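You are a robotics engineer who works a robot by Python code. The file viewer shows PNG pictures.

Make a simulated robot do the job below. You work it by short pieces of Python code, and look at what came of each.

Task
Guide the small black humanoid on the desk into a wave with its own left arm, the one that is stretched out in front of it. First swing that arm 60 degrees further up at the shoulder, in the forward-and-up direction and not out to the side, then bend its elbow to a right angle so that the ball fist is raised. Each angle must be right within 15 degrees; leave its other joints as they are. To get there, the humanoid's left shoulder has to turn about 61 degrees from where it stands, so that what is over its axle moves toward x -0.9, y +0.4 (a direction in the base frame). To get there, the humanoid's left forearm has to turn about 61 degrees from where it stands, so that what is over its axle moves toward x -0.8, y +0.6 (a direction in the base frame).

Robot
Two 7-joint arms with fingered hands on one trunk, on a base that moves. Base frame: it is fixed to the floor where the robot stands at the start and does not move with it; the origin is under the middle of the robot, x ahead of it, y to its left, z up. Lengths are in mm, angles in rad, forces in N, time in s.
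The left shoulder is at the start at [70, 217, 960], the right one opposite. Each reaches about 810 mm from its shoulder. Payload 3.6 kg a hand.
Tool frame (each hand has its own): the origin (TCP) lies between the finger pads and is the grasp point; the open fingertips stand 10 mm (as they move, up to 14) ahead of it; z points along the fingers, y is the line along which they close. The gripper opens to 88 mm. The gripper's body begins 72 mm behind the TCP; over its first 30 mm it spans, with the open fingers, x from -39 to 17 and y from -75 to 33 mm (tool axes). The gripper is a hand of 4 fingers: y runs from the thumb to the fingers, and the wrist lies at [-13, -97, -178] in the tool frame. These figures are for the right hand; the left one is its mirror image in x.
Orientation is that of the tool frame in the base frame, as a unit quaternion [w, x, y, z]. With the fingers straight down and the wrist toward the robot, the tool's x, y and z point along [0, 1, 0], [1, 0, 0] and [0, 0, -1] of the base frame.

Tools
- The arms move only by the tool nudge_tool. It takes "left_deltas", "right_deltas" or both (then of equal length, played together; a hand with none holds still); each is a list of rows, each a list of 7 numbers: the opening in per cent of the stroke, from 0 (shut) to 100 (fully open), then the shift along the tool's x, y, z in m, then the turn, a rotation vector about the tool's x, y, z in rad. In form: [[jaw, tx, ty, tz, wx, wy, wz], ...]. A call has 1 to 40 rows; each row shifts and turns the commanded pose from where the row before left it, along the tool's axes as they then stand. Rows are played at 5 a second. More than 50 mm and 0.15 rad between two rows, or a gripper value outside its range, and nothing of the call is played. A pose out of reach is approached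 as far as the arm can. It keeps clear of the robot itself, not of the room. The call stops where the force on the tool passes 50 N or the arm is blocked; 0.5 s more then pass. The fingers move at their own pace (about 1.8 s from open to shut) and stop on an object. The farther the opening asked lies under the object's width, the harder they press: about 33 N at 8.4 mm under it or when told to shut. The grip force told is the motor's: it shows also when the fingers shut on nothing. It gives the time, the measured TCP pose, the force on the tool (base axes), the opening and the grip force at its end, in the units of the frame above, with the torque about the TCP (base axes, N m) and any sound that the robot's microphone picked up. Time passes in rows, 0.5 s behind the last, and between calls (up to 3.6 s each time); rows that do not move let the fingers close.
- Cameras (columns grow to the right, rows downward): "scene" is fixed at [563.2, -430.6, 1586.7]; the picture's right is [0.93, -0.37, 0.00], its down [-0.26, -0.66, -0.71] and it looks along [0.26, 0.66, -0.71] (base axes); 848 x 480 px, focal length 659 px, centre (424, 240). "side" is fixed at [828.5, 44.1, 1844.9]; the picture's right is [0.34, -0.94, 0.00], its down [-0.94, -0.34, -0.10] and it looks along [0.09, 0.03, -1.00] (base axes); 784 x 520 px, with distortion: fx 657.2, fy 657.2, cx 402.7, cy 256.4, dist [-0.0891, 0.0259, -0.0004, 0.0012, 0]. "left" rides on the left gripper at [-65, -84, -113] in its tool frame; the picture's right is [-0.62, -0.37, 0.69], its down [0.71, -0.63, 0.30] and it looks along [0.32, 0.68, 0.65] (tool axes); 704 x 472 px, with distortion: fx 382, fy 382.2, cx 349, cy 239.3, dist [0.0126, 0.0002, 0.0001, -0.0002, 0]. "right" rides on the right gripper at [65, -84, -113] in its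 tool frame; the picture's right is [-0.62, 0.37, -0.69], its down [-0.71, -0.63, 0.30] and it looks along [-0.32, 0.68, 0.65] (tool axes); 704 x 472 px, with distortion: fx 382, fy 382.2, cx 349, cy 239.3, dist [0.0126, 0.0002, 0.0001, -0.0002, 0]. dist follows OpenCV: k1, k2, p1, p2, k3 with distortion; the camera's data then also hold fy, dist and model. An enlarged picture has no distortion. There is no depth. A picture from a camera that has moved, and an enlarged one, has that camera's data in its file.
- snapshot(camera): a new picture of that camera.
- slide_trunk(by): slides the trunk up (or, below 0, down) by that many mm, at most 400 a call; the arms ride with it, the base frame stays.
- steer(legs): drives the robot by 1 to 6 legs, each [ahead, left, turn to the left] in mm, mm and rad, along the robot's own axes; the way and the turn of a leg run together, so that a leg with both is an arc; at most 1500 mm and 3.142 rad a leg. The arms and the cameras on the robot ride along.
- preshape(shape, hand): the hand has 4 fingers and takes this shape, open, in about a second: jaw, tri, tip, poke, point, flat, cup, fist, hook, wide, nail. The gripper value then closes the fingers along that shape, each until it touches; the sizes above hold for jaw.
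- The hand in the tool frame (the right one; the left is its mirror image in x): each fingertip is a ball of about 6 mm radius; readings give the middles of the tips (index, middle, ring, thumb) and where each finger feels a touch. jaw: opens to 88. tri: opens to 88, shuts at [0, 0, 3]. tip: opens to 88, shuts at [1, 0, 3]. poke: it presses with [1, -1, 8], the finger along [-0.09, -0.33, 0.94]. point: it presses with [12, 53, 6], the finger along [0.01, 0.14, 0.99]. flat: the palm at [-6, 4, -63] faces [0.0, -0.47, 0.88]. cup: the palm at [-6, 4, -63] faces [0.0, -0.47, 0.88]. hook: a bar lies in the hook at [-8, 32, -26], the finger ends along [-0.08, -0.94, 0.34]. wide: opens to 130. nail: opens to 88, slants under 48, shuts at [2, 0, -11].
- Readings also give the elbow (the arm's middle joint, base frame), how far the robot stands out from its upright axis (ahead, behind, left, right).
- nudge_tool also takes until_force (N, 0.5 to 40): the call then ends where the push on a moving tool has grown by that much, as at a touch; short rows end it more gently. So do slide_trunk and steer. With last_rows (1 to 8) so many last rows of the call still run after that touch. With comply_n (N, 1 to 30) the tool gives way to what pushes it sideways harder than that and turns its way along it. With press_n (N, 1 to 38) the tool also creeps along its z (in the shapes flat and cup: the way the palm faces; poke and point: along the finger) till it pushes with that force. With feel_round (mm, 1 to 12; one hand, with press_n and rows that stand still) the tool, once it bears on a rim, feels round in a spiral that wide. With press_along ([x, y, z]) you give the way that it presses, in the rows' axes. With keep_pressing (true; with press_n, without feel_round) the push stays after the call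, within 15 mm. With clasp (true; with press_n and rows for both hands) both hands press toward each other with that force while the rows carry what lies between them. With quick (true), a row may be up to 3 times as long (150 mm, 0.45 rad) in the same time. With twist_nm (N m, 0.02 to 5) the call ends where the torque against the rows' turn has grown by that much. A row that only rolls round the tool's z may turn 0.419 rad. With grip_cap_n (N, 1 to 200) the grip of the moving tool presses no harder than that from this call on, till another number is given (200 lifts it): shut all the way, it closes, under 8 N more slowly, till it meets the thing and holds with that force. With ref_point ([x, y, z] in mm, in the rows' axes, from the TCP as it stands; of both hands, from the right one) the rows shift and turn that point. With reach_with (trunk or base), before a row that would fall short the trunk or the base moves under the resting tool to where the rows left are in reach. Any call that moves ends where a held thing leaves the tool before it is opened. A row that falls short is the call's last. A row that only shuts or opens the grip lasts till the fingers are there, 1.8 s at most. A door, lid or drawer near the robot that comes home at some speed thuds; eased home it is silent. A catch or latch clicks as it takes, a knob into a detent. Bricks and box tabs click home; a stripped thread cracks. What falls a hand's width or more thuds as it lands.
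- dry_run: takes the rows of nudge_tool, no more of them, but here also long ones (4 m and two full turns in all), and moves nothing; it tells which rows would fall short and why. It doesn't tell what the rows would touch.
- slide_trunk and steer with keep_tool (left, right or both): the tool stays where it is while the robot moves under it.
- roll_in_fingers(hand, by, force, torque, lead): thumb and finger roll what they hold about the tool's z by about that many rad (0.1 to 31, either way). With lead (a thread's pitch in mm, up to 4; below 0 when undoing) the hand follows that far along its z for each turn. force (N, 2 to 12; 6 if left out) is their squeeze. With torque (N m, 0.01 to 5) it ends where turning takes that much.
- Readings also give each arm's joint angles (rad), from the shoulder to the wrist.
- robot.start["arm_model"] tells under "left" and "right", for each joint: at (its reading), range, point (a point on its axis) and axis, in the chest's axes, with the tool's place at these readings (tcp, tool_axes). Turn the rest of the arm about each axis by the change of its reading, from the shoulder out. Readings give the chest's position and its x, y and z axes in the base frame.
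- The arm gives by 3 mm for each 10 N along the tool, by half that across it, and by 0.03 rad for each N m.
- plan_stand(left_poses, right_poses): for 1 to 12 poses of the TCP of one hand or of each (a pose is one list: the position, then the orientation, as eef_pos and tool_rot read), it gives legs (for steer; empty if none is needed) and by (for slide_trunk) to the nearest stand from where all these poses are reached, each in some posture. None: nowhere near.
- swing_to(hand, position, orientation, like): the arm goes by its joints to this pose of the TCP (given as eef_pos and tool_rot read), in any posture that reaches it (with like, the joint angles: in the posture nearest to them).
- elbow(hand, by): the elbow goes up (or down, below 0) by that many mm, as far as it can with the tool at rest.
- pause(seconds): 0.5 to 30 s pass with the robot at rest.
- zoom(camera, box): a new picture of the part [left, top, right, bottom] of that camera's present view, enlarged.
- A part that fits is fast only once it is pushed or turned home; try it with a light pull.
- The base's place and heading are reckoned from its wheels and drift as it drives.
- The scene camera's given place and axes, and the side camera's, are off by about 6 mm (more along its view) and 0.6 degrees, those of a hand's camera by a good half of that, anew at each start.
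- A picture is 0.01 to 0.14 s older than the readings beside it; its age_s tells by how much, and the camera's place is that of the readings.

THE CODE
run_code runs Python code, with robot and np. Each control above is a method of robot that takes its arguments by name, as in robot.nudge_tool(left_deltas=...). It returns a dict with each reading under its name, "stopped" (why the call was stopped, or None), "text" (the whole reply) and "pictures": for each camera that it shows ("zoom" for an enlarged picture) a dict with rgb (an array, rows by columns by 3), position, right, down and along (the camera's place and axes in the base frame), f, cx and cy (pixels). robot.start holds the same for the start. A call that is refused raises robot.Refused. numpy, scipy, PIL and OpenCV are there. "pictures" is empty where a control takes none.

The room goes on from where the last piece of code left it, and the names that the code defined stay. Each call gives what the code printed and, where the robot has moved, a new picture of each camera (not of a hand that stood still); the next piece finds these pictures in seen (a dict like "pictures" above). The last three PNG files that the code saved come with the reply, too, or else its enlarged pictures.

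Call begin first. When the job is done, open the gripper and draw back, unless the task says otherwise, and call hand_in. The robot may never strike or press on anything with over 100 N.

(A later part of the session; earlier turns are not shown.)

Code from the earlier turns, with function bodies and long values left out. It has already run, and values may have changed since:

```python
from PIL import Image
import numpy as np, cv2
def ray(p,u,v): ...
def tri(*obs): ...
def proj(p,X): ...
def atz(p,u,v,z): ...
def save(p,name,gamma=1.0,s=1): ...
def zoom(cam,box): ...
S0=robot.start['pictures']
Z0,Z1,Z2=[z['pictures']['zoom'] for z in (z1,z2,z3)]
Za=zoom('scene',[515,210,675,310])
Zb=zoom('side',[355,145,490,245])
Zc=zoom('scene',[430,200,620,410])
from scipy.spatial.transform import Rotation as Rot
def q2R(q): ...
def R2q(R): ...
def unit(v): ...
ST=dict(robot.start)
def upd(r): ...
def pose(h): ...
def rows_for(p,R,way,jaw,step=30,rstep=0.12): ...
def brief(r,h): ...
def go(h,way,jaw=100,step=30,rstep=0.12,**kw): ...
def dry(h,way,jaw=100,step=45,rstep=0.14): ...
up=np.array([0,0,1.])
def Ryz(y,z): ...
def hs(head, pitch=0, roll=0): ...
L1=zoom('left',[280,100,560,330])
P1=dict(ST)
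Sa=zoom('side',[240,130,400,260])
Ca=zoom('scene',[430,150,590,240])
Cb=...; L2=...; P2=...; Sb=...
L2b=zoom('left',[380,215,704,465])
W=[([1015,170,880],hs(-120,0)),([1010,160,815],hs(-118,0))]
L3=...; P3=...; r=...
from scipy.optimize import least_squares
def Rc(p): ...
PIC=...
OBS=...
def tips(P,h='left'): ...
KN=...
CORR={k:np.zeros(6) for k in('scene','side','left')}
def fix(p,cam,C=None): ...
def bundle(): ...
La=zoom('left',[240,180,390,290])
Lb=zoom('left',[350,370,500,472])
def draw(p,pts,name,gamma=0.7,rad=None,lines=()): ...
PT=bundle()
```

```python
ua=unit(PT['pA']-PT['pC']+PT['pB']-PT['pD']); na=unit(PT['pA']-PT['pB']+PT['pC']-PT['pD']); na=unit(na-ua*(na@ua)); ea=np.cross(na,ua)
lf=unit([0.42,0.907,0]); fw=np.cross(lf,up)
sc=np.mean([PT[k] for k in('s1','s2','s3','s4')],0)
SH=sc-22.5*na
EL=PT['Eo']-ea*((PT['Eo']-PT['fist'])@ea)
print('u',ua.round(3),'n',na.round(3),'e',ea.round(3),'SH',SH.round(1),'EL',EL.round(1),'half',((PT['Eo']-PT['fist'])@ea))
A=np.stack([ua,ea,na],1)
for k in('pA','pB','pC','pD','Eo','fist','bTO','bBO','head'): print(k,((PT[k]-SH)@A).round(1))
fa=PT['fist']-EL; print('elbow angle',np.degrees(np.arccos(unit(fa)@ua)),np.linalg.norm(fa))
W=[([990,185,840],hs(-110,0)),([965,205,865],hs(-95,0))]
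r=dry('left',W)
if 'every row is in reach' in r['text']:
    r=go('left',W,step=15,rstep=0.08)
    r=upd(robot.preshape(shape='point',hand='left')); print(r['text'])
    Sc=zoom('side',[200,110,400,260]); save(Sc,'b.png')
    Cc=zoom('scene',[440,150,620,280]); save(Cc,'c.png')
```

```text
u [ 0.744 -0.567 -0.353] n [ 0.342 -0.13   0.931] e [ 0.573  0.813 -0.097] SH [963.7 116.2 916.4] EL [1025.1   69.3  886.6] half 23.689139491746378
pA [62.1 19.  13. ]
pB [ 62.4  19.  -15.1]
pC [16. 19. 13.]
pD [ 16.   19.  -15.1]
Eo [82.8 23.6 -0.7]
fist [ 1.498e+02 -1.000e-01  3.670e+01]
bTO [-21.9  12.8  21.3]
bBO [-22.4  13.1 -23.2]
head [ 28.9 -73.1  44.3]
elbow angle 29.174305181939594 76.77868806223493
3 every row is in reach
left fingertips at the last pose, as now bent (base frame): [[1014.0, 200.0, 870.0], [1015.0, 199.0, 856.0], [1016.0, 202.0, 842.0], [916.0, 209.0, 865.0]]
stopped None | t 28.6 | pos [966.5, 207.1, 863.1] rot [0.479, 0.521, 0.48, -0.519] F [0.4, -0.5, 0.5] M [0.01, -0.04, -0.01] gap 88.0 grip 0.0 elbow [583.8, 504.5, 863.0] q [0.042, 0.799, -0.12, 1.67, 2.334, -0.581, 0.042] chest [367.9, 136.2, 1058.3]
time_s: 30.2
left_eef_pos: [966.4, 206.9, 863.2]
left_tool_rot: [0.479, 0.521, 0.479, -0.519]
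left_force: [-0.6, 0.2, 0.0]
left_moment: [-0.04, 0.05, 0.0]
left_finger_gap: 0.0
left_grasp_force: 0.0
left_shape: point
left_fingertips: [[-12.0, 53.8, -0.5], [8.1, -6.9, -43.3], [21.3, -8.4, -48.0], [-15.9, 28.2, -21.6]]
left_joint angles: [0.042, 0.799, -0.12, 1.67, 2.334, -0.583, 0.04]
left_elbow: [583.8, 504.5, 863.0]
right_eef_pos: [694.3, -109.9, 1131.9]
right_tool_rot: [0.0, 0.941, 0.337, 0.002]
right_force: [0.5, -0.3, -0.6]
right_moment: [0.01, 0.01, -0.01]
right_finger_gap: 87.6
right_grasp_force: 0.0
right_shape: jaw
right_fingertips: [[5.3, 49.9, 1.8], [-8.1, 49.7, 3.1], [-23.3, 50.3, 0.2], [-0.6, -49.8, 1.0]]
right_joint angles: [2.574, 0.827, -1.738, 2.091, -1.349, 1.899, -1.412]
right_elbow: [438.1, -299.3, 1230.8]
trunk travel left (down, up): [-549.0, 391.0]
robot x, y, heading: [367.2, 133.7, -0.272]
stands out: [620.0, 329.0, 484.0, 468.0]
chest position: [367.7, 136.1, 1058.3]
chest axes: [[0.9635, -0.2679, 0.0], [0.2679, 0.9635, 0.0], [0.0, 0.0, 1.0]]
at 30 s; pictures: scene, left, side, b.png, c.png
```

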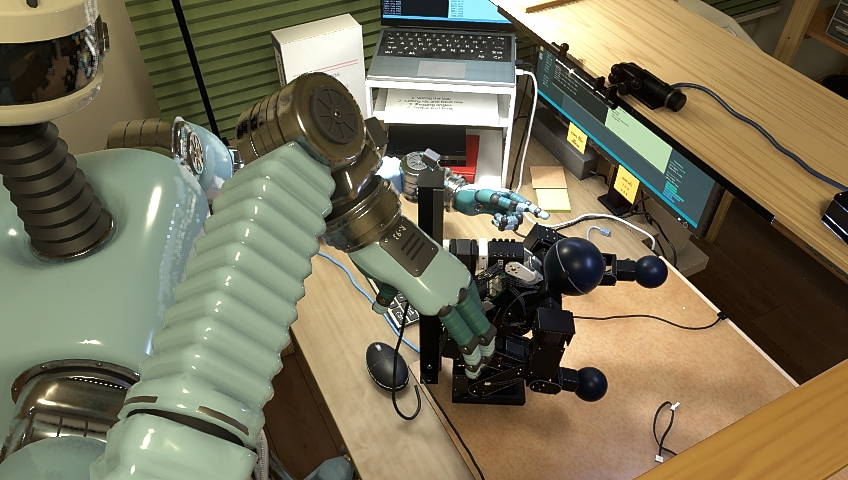

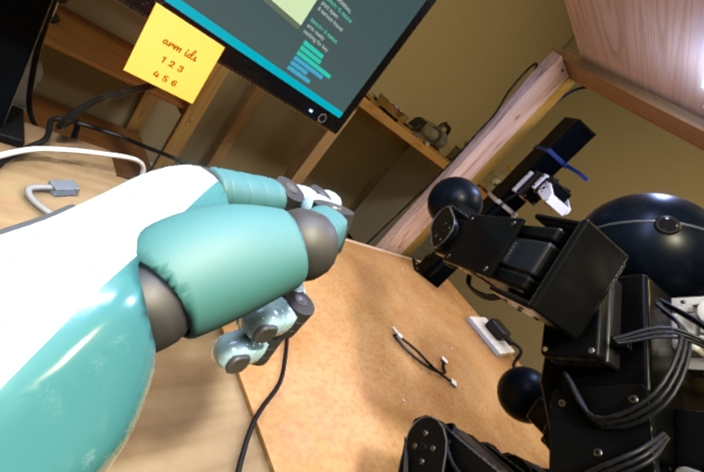

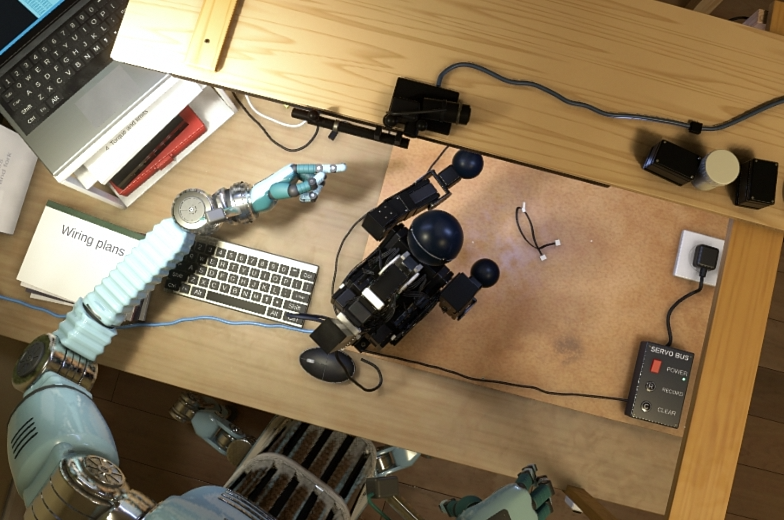

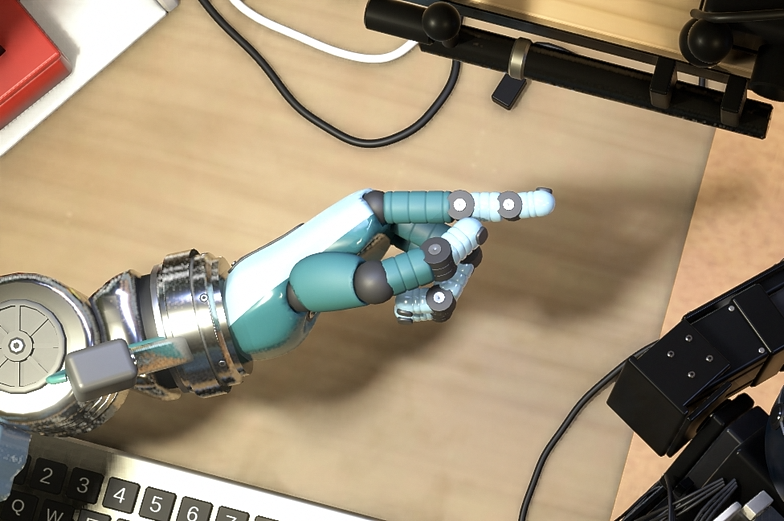

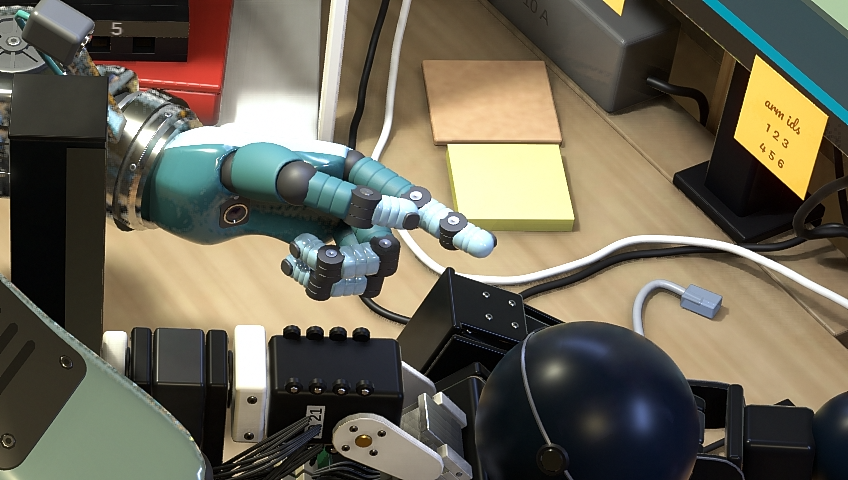

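```python
r=upd(robot.preshape(shape='poke',hand='left')); print(r['left_fingertips'],r['left_finger_gap'])
Sc=zoom('side',[200,110,400,260]); save(Sc,'b.png')
Cc=zoom('scene',[440,150,620,280]); save(Cc,'c.png')
```

```text
[[-1.6, 3.3, 2.4], [6.4, -3.4, -37.4], [21.2, -6.1, -43.7], [-8.6, 1.7, -32.7]] 0.0
at 32 s; pictures: scene, side, b.png, c.png
```

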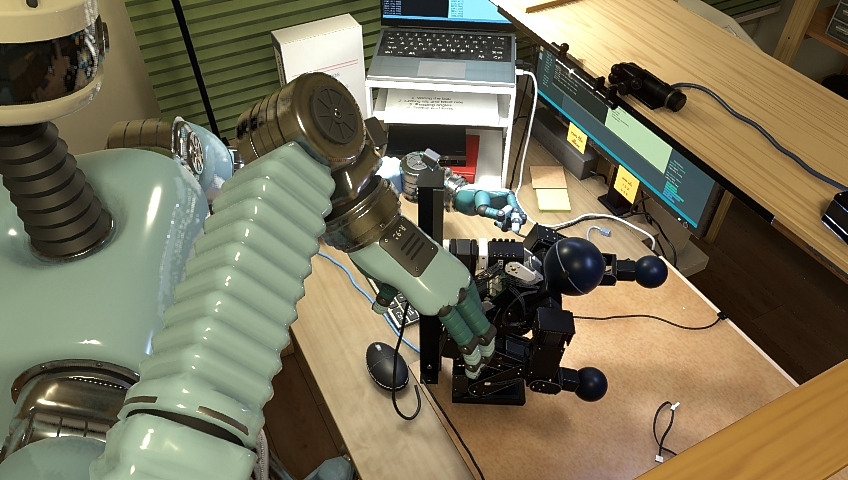

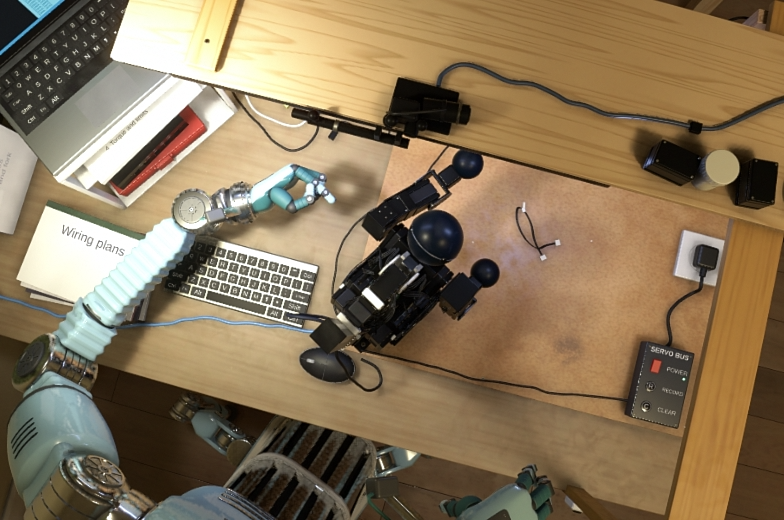

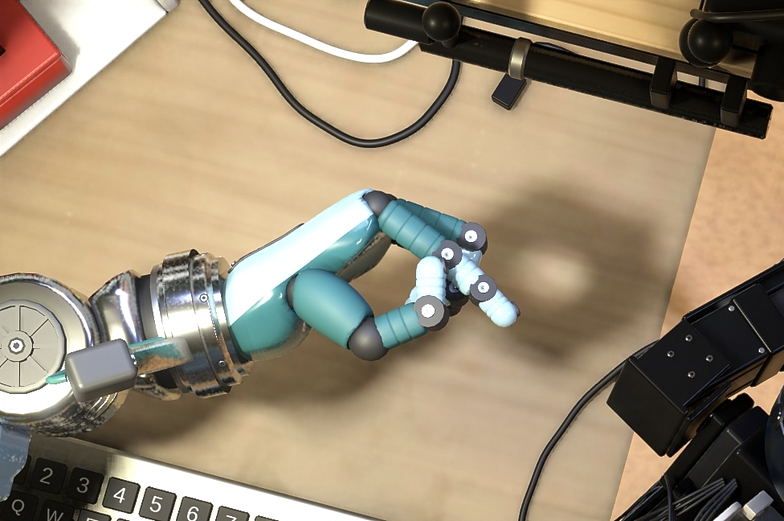

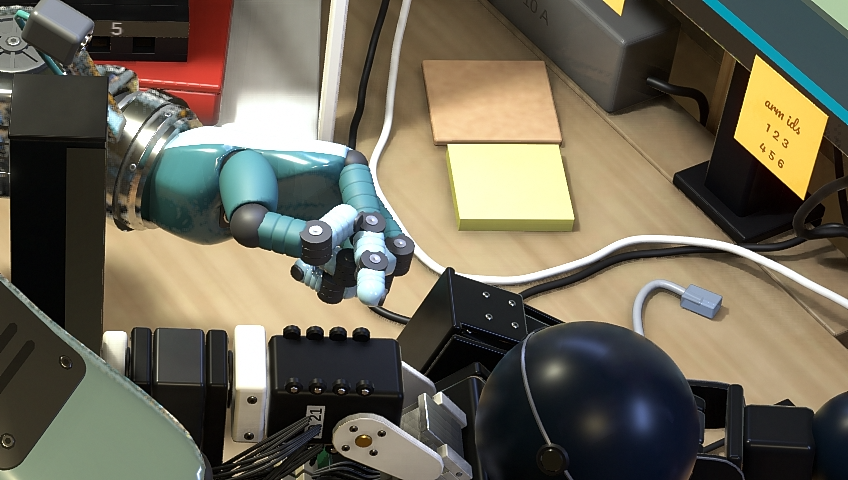

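```python
r=upd(robot.preshape(shape='jaw',hand='left')); print(r['left_fingertips'],r['left_finger_gap'])
TH=np.array([0.2,-50,0.9])
def Rs(deg): return Rot.from_rotvec(-lf*np.radians(deg)).as_matrix()
def armpt(uen,deg=0): return SH+Rs(deg)@(A@np.array(uen,float))
RH=hs(-97,0)
def tcp_for_thumb(X,R): return np.array(X)-R@TH
Xin=armpt([79,4,-36]); Xout=Xin+lf*45
print(Xin,Xout,tcp_for_thumb(Xout,RH))
W=[(tcp_for_thumb(Xout+lf*40+[-20,0,0],RH),RH),(tcp_for_thumb(Xout,RH),RH)]
dry('left',W+[(tcp_for_thumb(armpt([79,4,-22],d),RH),RH) for d in (0,20,40,62)])
r=go('left',W,step=15,rstep=0.08)
print(tips(ST))
def model_lines(deg=0):
    Ls=[]
    for e in(19,-19):
        Ls.append([armpt([u,e,n],deg) for u,n in [(13,16.5),(66,16.5),(66,13.3),(94,13.3),(94,-15.3),(66,-15.3),(66,-18.5),(13,-18.5),(13,16.5)]])
    return Ls
Lx=zoom('left',[380,200,704,472])
draw(fix(Lx,'left'),[Xin,tips(ST)[3],PT['fist']],'a.png',0.5,[7,6,23],model_lines())
```

```text
[[-5.5, 47.2, 3.6], [8.4, 47.4, 3.5], [22.9, 43.6, 2.0], [0.2, -47.5, 1.6]] 82.3
[1012.52617068   79.37059728  854.66901139] [1031.43516405  120.20501866  854.66901139] [1081.17215404  115.00484303  854.86901139]
9 every row is in reach
left fingertips at the last pose, as now bent (base frame): [[1121.0, 59.0, 958.0], [1120.0, 58.0, 944.0], [1118.0, 60.0, 930.0], [1026.0, 72.0, 953.0]]
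stopped None | t 35.6 | pos [1077.9, 113.0, 858.1] rot [-0.468, -0.529, -0.468, 0.531] F [0.3, -0.4, 0.4] M [0.03, -0.01, 0.03] gap 82.3 grip 0.0 elbow [692.9, 389.5, 875.1] q [0.661, 0.464, -0.403, 1.002, 2.196, -0.721, -0.03] chest [367.8, 136.0, 1058.7]
[[1125.15689553  103.99137191  862.6166851 ]
 [1126.50555083  103.69395809  849.31432915]
 [1127.77717658  105.21795969  835.00872231]
 [1028.18511877  118.39440676  857.9953111 ]]
at 36 s; pictures: scene, left, side, a.png
```

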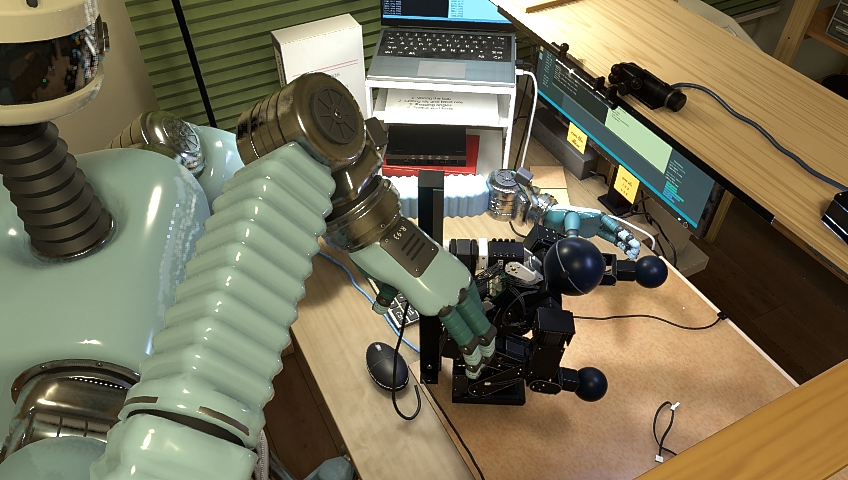

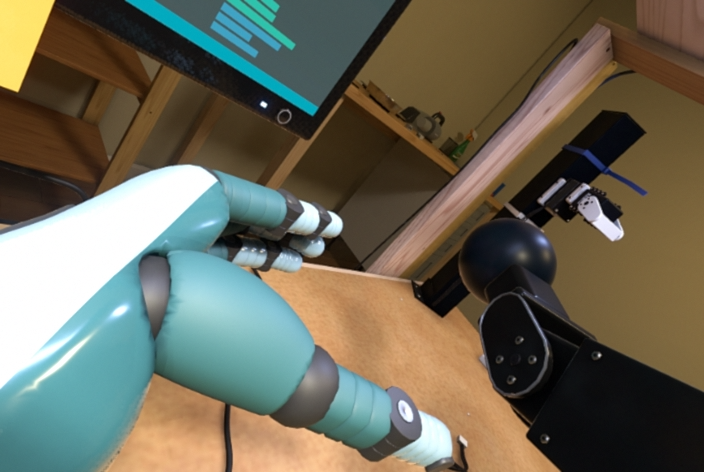

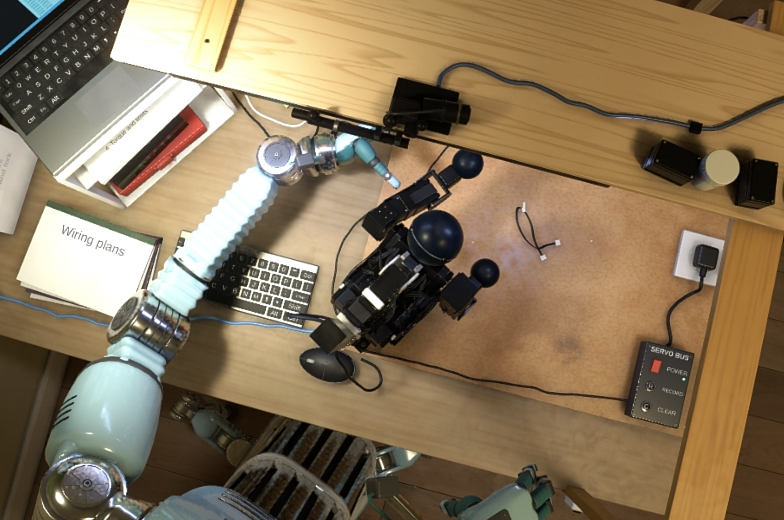

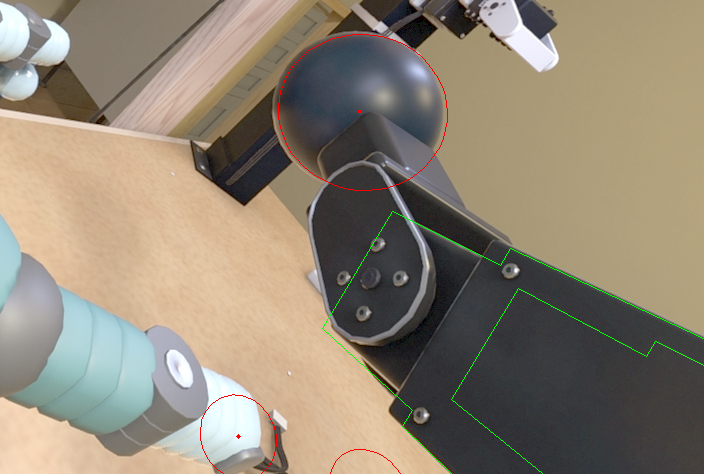

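```python
def thumb_to(pts,R,**kw):
    th=np.array(ST['left_fingertips'][3])
    return go('left',[(np.array(X)-R@th,R) for X in pts],**kw)
def inarm(X,deg=0): return ((np.array(X)-SH)@Rs(deg)@A).round(1)
r=thumb_to([armpt([80,5,-37])],RH,step=6,until_force=3)
print(inarm(tips(ST)[3]),ST['left_fingertips'])
if not r['stopped']:
    r=thumb_to([armpt([80,5,-21])],RH,step=1.5,until_force=1.5)
    print(inarm(tips(ST)[3]),ST['left_fingertips']); print(r['text'])
Lx=zoom('left',[380,200,704,472])
draw(fix(Lx,'left'),[tips(ST)[3],PT['fist']],'a.png',0.5,[6,23],model_lines())
Sx=zoom('side',[350,130,500,260]); draw(fix(Sx,'side'),[tips(ST)[3],PT['fist']],'b.png',0.6,[6,23],model_lines())
```

```text
stopped None | t 37.7 | pos [1065.4, 73.8, 853.7] rot [-0.468, -0.529, -0.469, 0.53] F [0.6, -1.0, -0.2] M [-0.01, -0.01, 0.01] gap 82.3 grip 0.2 elbow [692.4, 377.7, 866.9] q [0.646, 0.431, -0.464, 1.059, 2.197, -0.625, -0.024] chest [367.8, 135.9, 1058.6]
[ 81.9   5.7 -35.9] [[-4.6, 48.0, 3.1], [8.7, 49.4, 3.2], [23.0, 50.5, 1.5], [0.2, -50.0, 0.8]]
stopped None | t 40.2 | pos [1068.8, 73.7, 866.5] rot [-0.468, -0.529, -0.469, 0.53] F [-0.5, 0.1, -0.3] M [0.02, -0.03, 0.03] gap 82.3 grip 0.0 elbow [692.5, 381.9, 875.7] q [0.665, 0.445, -0.478, 1.079, 2.18, -0.614, 0.019] chest [367.7, 136.1, 1058.6]
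[ 79.9   6.3 -22.8] [[-4.6, 48.0, 3.1], [8.7, 49.4, 3.2], [23.0, 50.5, 1.5], [0.2, -50.0, 0.8]]
time_s: 40.2
left_eef_pos: [1068.8, 73.7, 866.5]
left_tool_rot: [-0.468, -0.529, -0.469, 0.53]
left_force: [-0.5, 0.1, -0.3]
left_moment: [0.02, -0.03, 0.03]
left_finger_gap: 82.3
left_grasp_force: 0.0
left_shape: jaw
left_fingertips: [[-4.6, 48.0, 3.1], [8.7, 49.4, 3.2], [23.0, 50.5, 1.5], [0.2, -50.0, 0.8]]
left_joint angles: [0.665, 0.445, -0.478, 1.079, 2.18, -0.614, 0.019]
left_elbow: [692.5, 381.9, 875.7]
right_eef_pos: [694.2, -109.9, 1132.0]
right_tool_rot: [0.0, 0.941, 0.337, 0.002]
right_force: [-0.7, 1.0, 0.1]
right_moment: [0.01, 0.02, 0.01]
right_finger_gap: 87.6
right_grasp_force: 0.1
right_shape: jaw
right_fingertips: [[5.3, 49.9, 1.8], [-8.1, 49.7, 3.1], [-23.3, 50.3, 0.2], [-0.6, -49.8, 1.0]]
right_joint angles: [2.574, 0.827, -1.74, 2.091, -1.349, 1.897, -1.412]
right_elbow: [441.4, -300.9, 1234.6]
left joints allow a turn about the tool's z of: [0.698, -1.571]
trunk travel left (down, up): [-549.0, 391.0]
robot x, y, heading: [367.2, 133.7, -0.272]
stands out: [753.0, 328.0, 396.0, 468.0]
chest position: [367.7, 136.1, 1058.6]
chest axes: [[0.9635, -0.2679, 0.0002], [0.2679, 0.9635, -0.0001], [-0.0001, 0.0001, 1.0]]
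at 40 s; pictures: scene, left, side, a.png, b.png
```

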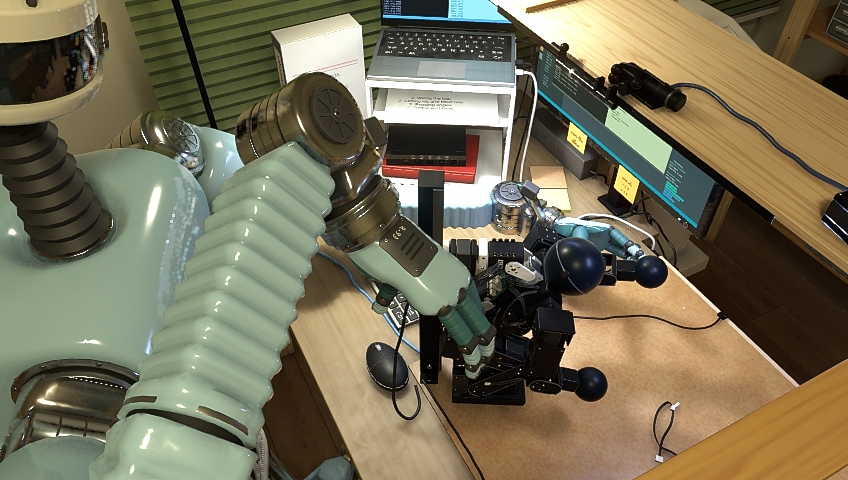

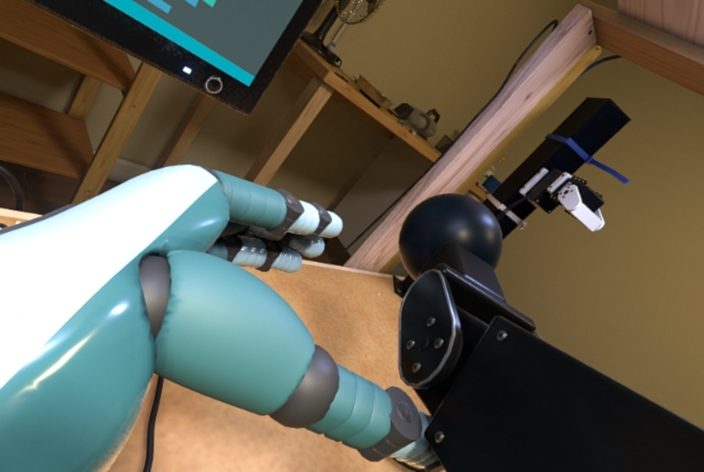

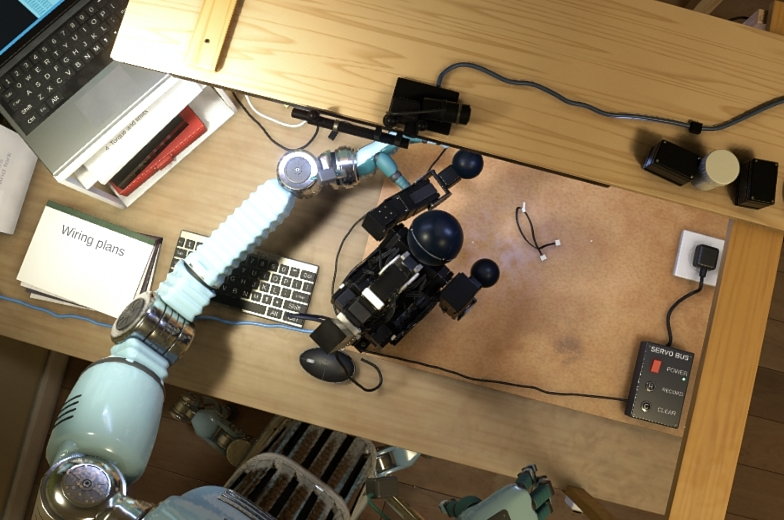

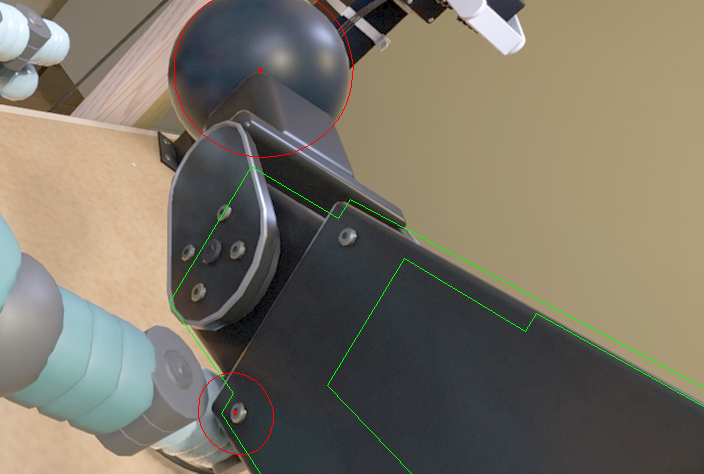

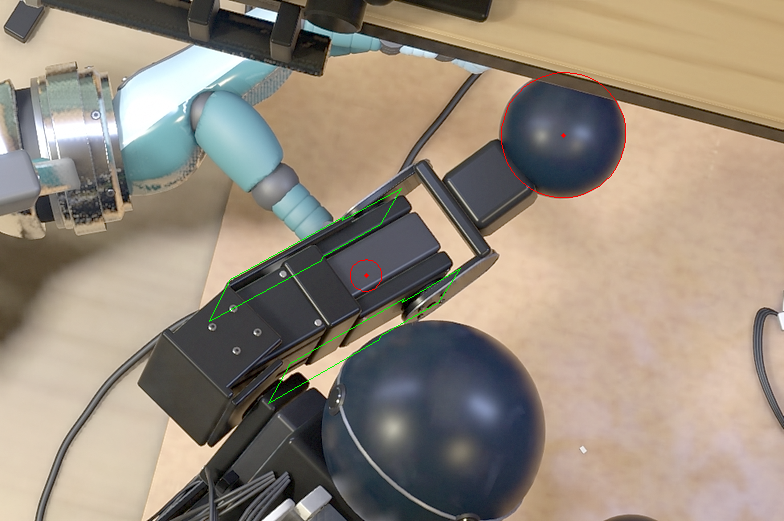

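```python
r=thumb_to([armpt([80,6,-22],d) for d in np.arange(1.5,15.1,1.5)],RH,step=3,until_force=15)
print(inarm(tips(ST)[3],15),ST['left_fingertips']); print([l for l in r['text'].split('\n') if 'touch' in l or 'sound' in l])
FI=(PT['fist']-SH)@A; ELa=(EL-SH)@A
def fistpt(sh,el=0):
    return armpt(ELa+Rot.from_rotvec([0,-np.radians(el),0]).apply(FI-ELa),sh)
def look(sh,el=0,boxs=[340,130,490,260],boxc=[500,170,690,310],boxl=[380,200,704,472]):
    global Lx,Sx,Cx
    pts=[fistpt(sh,el),PT['head'],armpt((PT['Eo']-SH)@A,sh)]+[armpt((PT[k]-SH)@A,sh) for k in('s1','s2','s3','s4','pA','pB','pC','pD')]
    rad=[23,38]+[0]*9
    Lx=fix(zoom('left',boxl),'left');draw(Lx,pts,'a.png',0.5,rad)
    Sx=fix(zoom('side',boxs),'side');draw(Sx,pts,'b.png',0.6,rad)
    Cx=fix(zoom('scene',boxc),'scene');draw(Cx,pts,'c.png',0.6,rad)
look(13)
```

```text
stopped None | t 42.8 | pos [1078.3, 70.0, 884.3] rot [0.472, 0.531, 0.465, -0.528] F [-0.9, 2.5, -4.0] M [-0.08, -0.19, -0.05] gap 86.2 grip 0.0 elbow [702.6, 376.0, 884.1] q [0.717, 0.435, -0.485, 1.051, 2.162, -0.62, 0.044] chest [367.9, 136.3, 1058.6]
[ 79.3   6.  -22.3] [[-4.6, 48.0, 3.1], [8.7, 49.4, 3.2], [23.0, 50.5, 1.5], [-1.9, -50.3, 1.5]]
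['left_touch: [-, -, -, [-6.1, -46.6, -6.9]]']
at 43 s; pictures: scene, left, side, a.png, b.png, c.png
```

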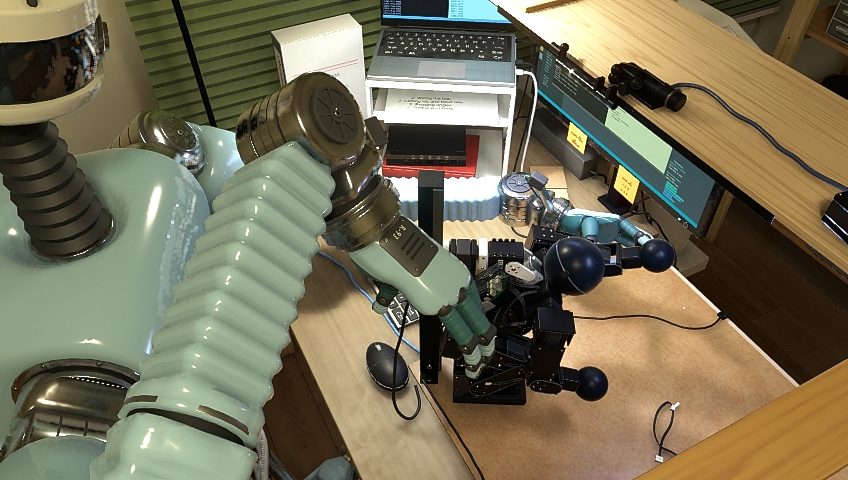

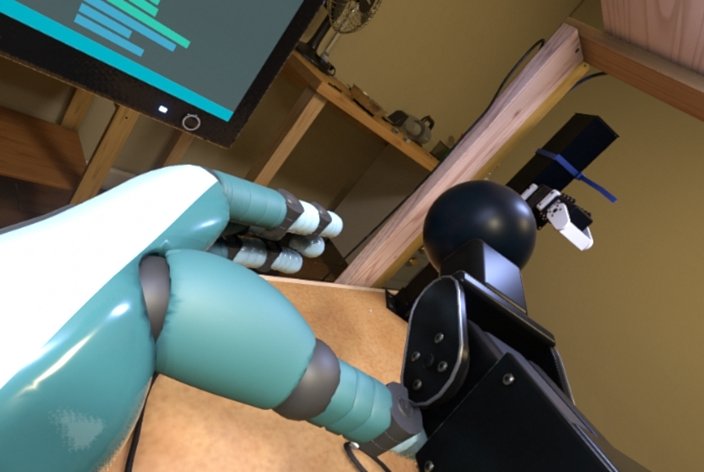

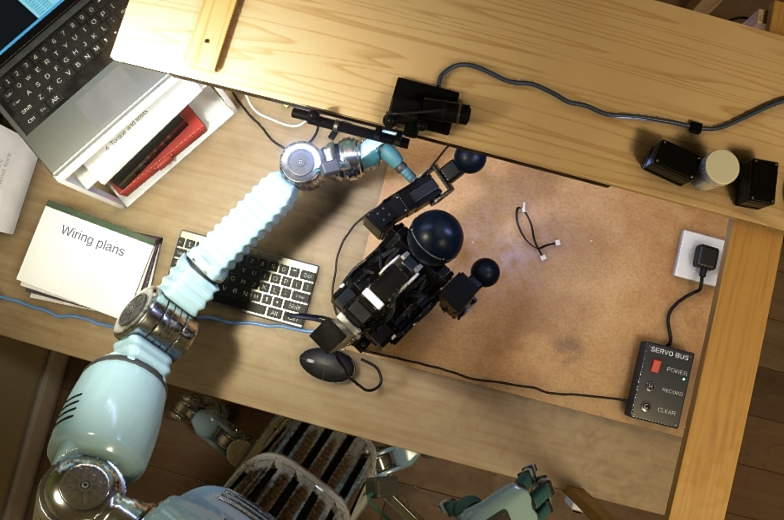

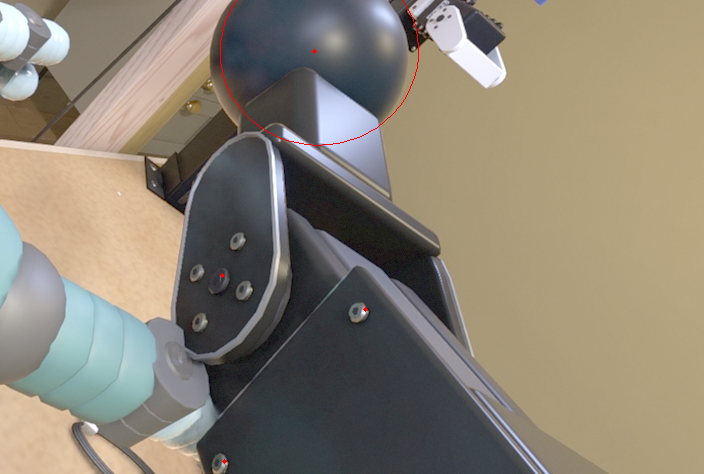

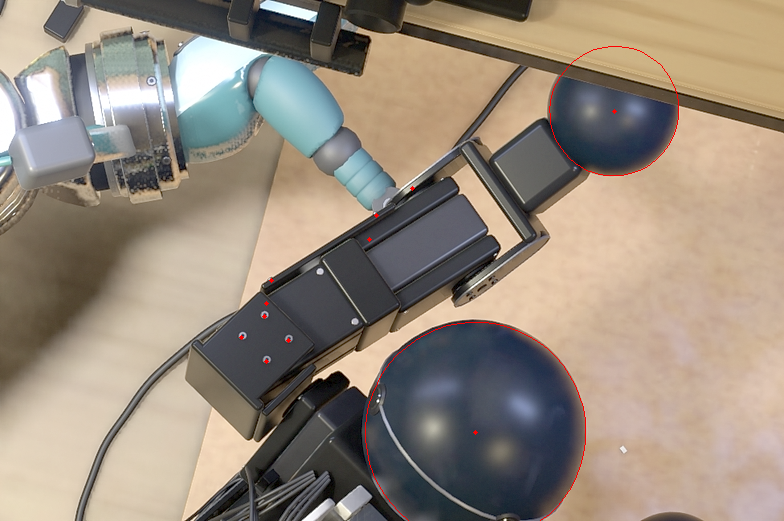

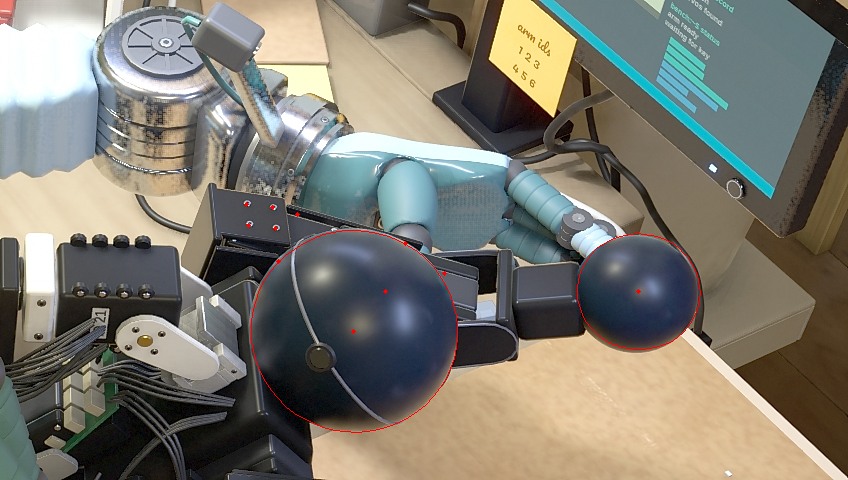

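```python
r=thumb_to([armpt([79.5,7,-22],d) for d in np.arange(16.5,40.1,1.5)],RH,step=3,until_force=12)
print(inarm(tips(ST)[3],39),ST['left_fingertips']); print([l for l in r['text'].split('\n') if 'touch' in l or 'sound' in l])
look(37)
```

```text
stopped None | t 46.3 | pos [1084.8, 67.5, 918.7] rot [0.469, 0.53, 0.468, -0.529] F [-0.4, 0.3, -3.7] M [-0.08, -0.19, 0.01] gap 76.9 grip 0.1 elbow [714.4, 384.2, 894.7] q [0.78, 0.473, -0.531, 1.091, 2.114, -0.592, 0.176] chest [368.3, 135.9, 1058.6]
[ 82.8   8.4 -23.3] [[-4.6, 48.0, 3.1], [8.7, 49.4, 3.2], [23.0, 50.5, 1.5], [-0.8, -47.1, 1.4]]
['left_touch: [-, -, -, [-4.9, -49.9, -9.3]]']
at 49 s; pictures: scene, left, side, a.png, b.png, c.png
```

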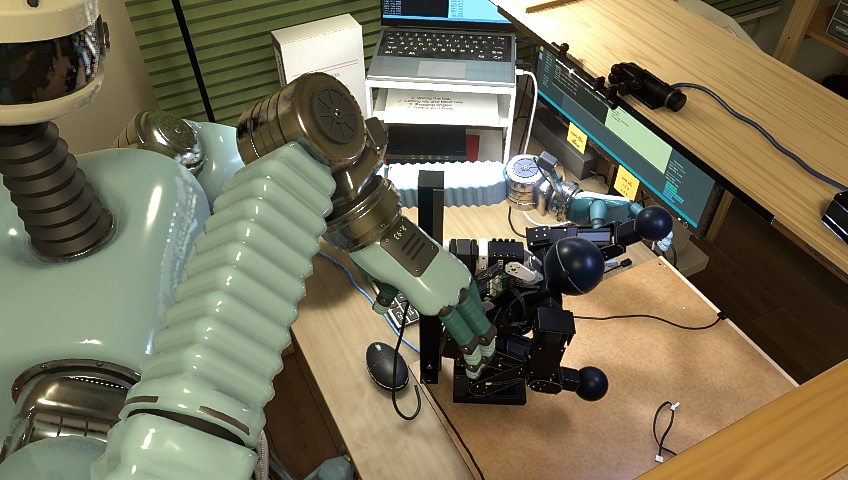

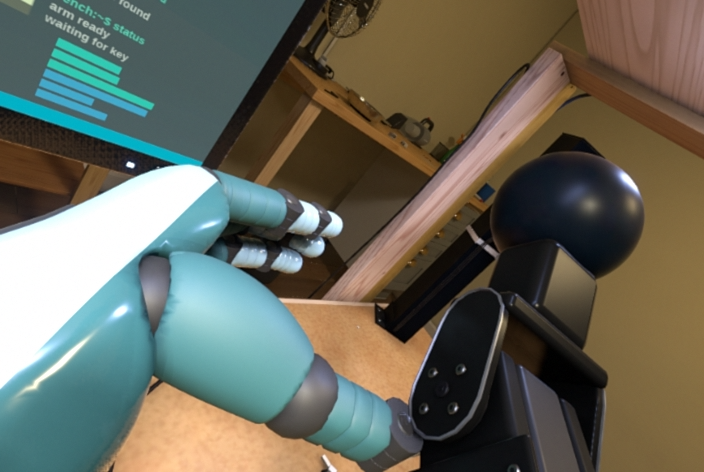

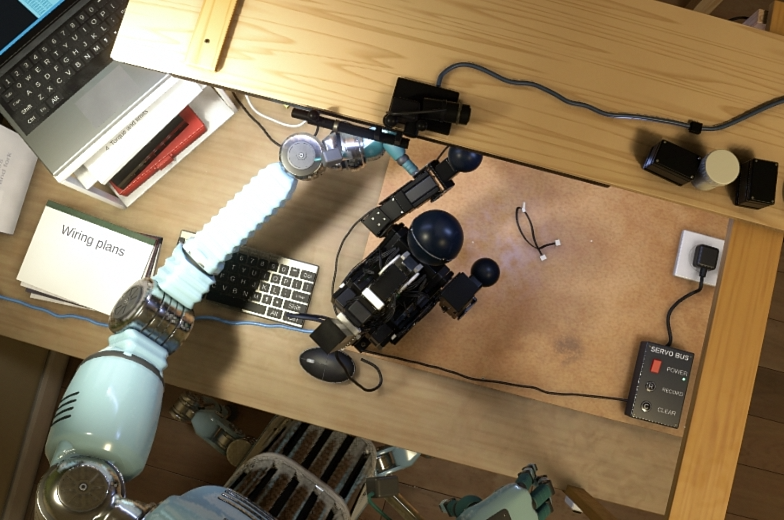

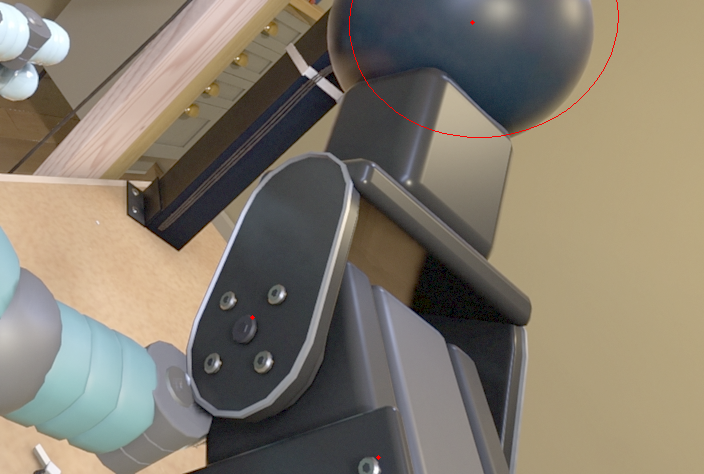

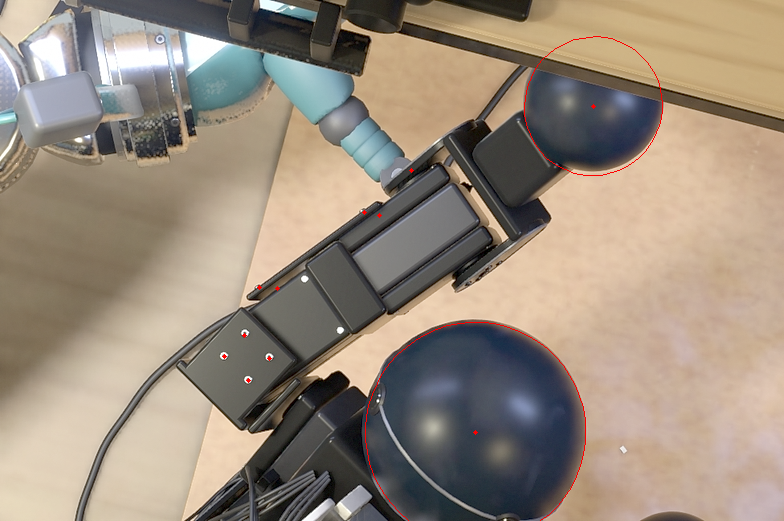

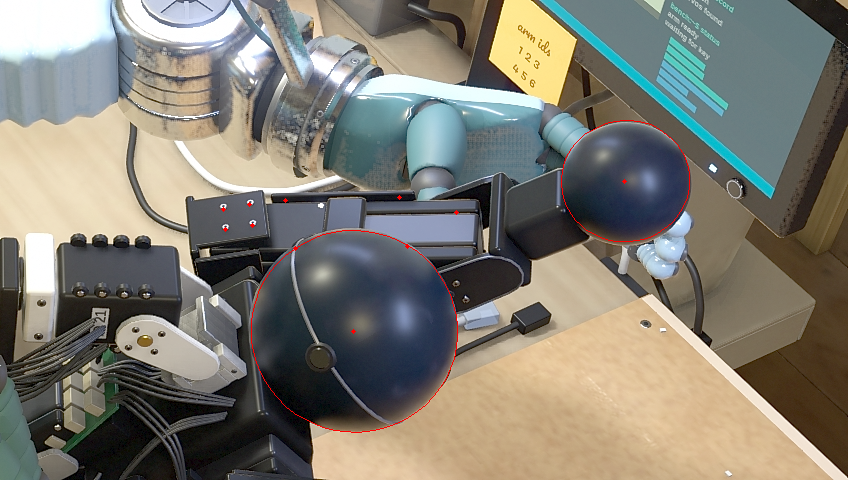

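```python
r=thumb_to([armpt([81,8,-22.5],d) for d in np.arange(41,60.6,1.5)],RH,step=3,until_force=12)
print(inarm(tips(ST)[3],59),ST['left_fingertips']); print([l for l in r['text'].split('\n') if 'touch' in l or 'sound' in l])
look(57,boxl=[400,160,704,472])
```

```text
stopped None | t 53.9 | pos [1077.2, 70.2, 948.3] rot [-0.467, -0.53, -0.468, 0.531] F [2.4, 1.4, -4.3] M [-0.06, -0.16, -0.05] gap 76.8 grip 0.1 elbow [714.3, 402.5, 909.1] q [0.806, 0.559, -0.599, 1.199, 2.114, -0.541, 0.298] chest [368.9, 136.3, 1058.5]
[ 82.2   8.2 -24.1] [[-4.6, 48.0, 3.1], [8.7, 49.4, 3.2], [23.0, 50.5, 1.5], [0.7, -45.2, 1.5]]
['left_touch: [-, -, -, [-4.2, -50.2, -9.6]]']
at 56 s; pictures: scene, left, side, a.png, b.png, c.png
```

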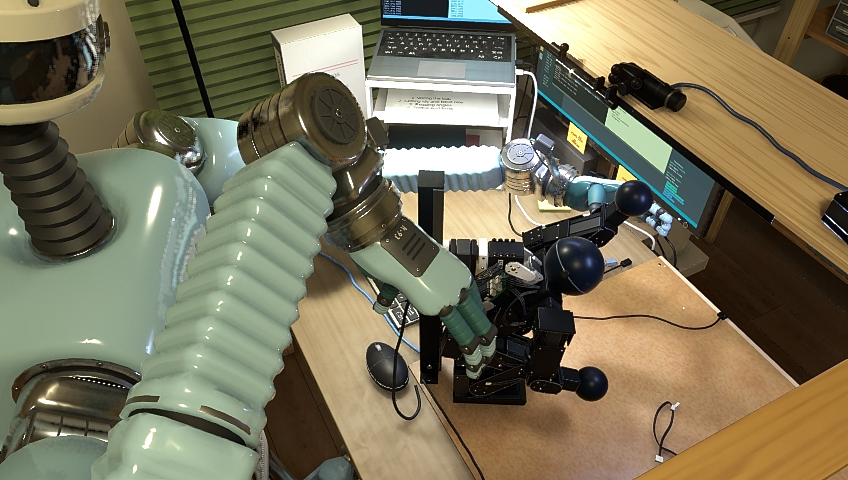

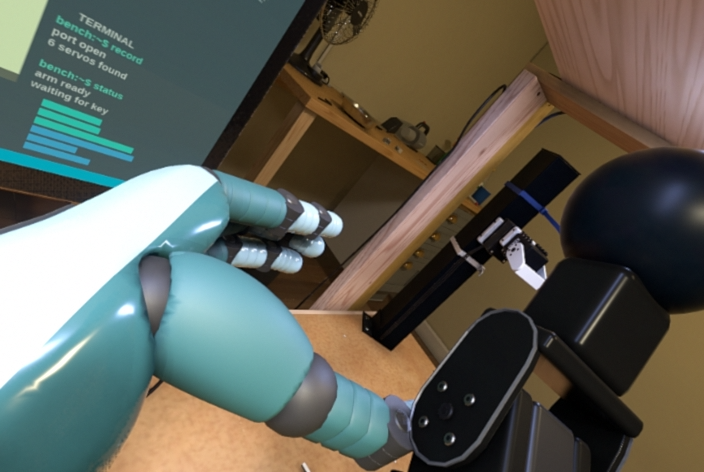

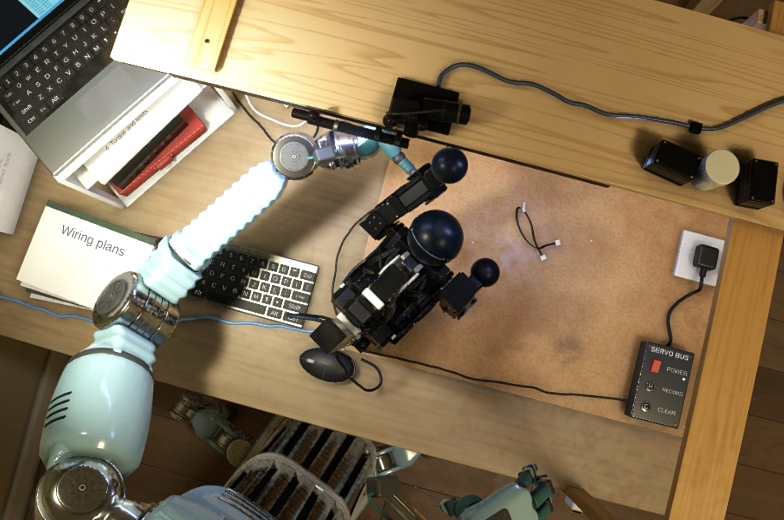

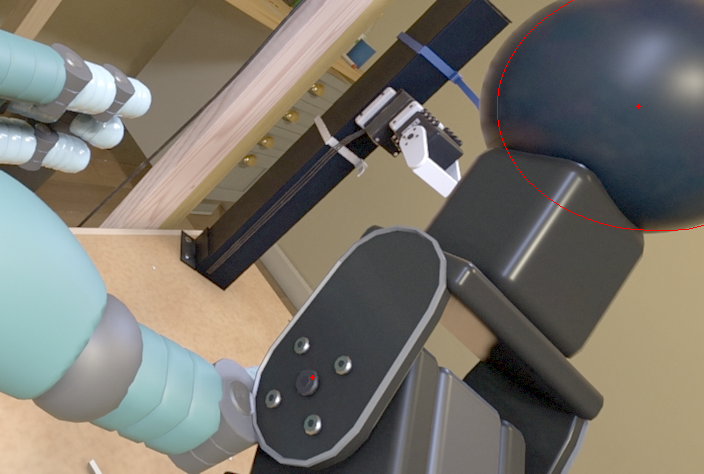

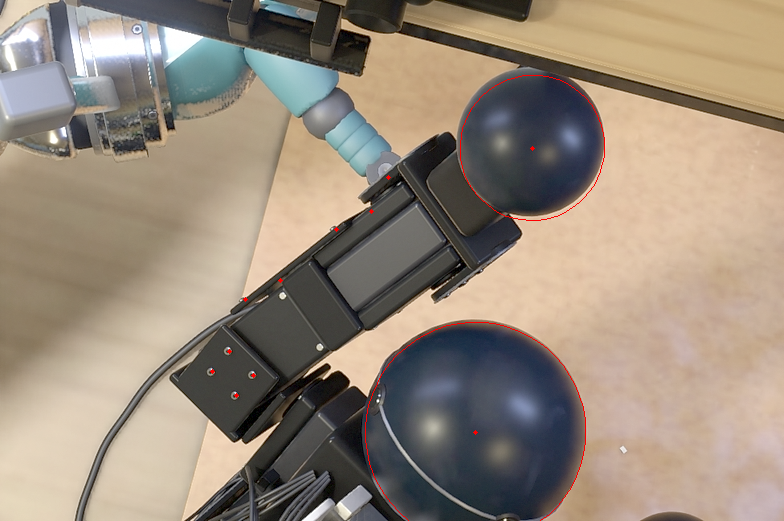

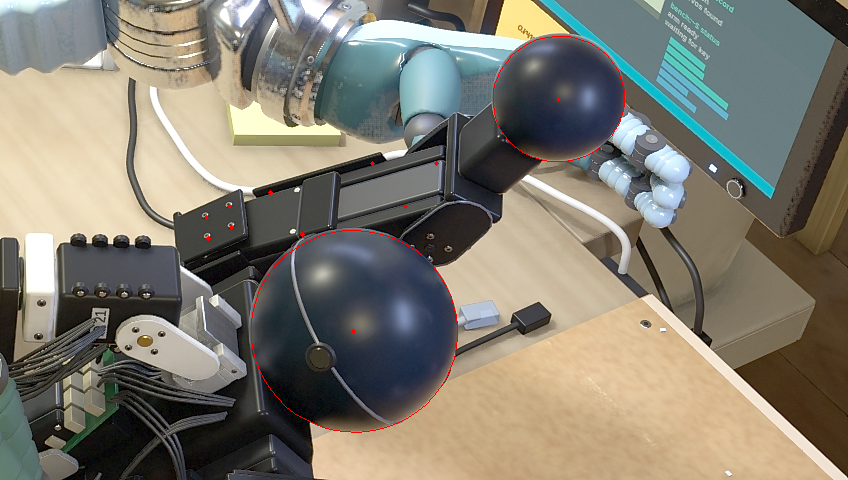

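```python
c=inarm(tips(ST)[3],57)
r=thumb_to([armpt(c,d) for d in (58,59,60,60.7)],RH,step=3,until_force=10)
p,R=pose('left'); n_now=Rs(60)@na
r=go('left',[(p-n_now*14,RH)],step=3)
p,R=pose('left')
r=go('left',[(p+lf*40,RH),(p+lf*75-fw*20,RH)],step=10)
print(r['left_fingertips'])
look(60.5,boxl=[400,130,704,472])
```

```text
stopped None | t 59.7 | pos [1076.0, 72.0, 953.3] rot [-0.468, -0.529, -0.47, 0.529] F [2.0, 0.5, -3.4] M [-0.01, -0.19, -0.03] gap 76.7 grip 0.1 elbow [711.7, 406.9, 909.7] q [0.806, 0.579, -0.607, 1.23, 2.101, -0.522, 0.332] chest [368.9, 136.1, 1058.4]
stopped None | t 61.2 | pos [1082.9, 67.7, 944.0] rot [-0.468, -0.527, -0.472, 0.529] F [-1.2, 0.7, -0.3] M [0.0, -0.02, 0.0] gap 86.7 grip 0.0 elbow [716.3, 397.8, 907.9] q [0.815, 0.534, -0.595, 1.161, 2.108, -0.545, 0.283] chest [367.6, 136.6, 1060.5]
stopped None | t 63.5 | pos [1094.2, 143.0, 944.2] rot [0.468, 0.531, 0.467, -0.529] F [0.0, 0.0, 0.2] M [0.01, 0.0, -0.02] gap 86.7 grip 0.1 elbow [709.4, 418.5, 910.3] q [0.778, 0.607, -0.461, 1.094, 2.173, -0.726, 0.194] chest [367.6, 136.8, 1060.5]
[[-4.6, 48.0, 3.1], [8.7, 49.4, 3.2], [23.0, 50.5, 1.5], [-0.1, -51.2, 0.6]]
at 63 s; pictures: scene, left, side, a.png, b.png, c.png
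```

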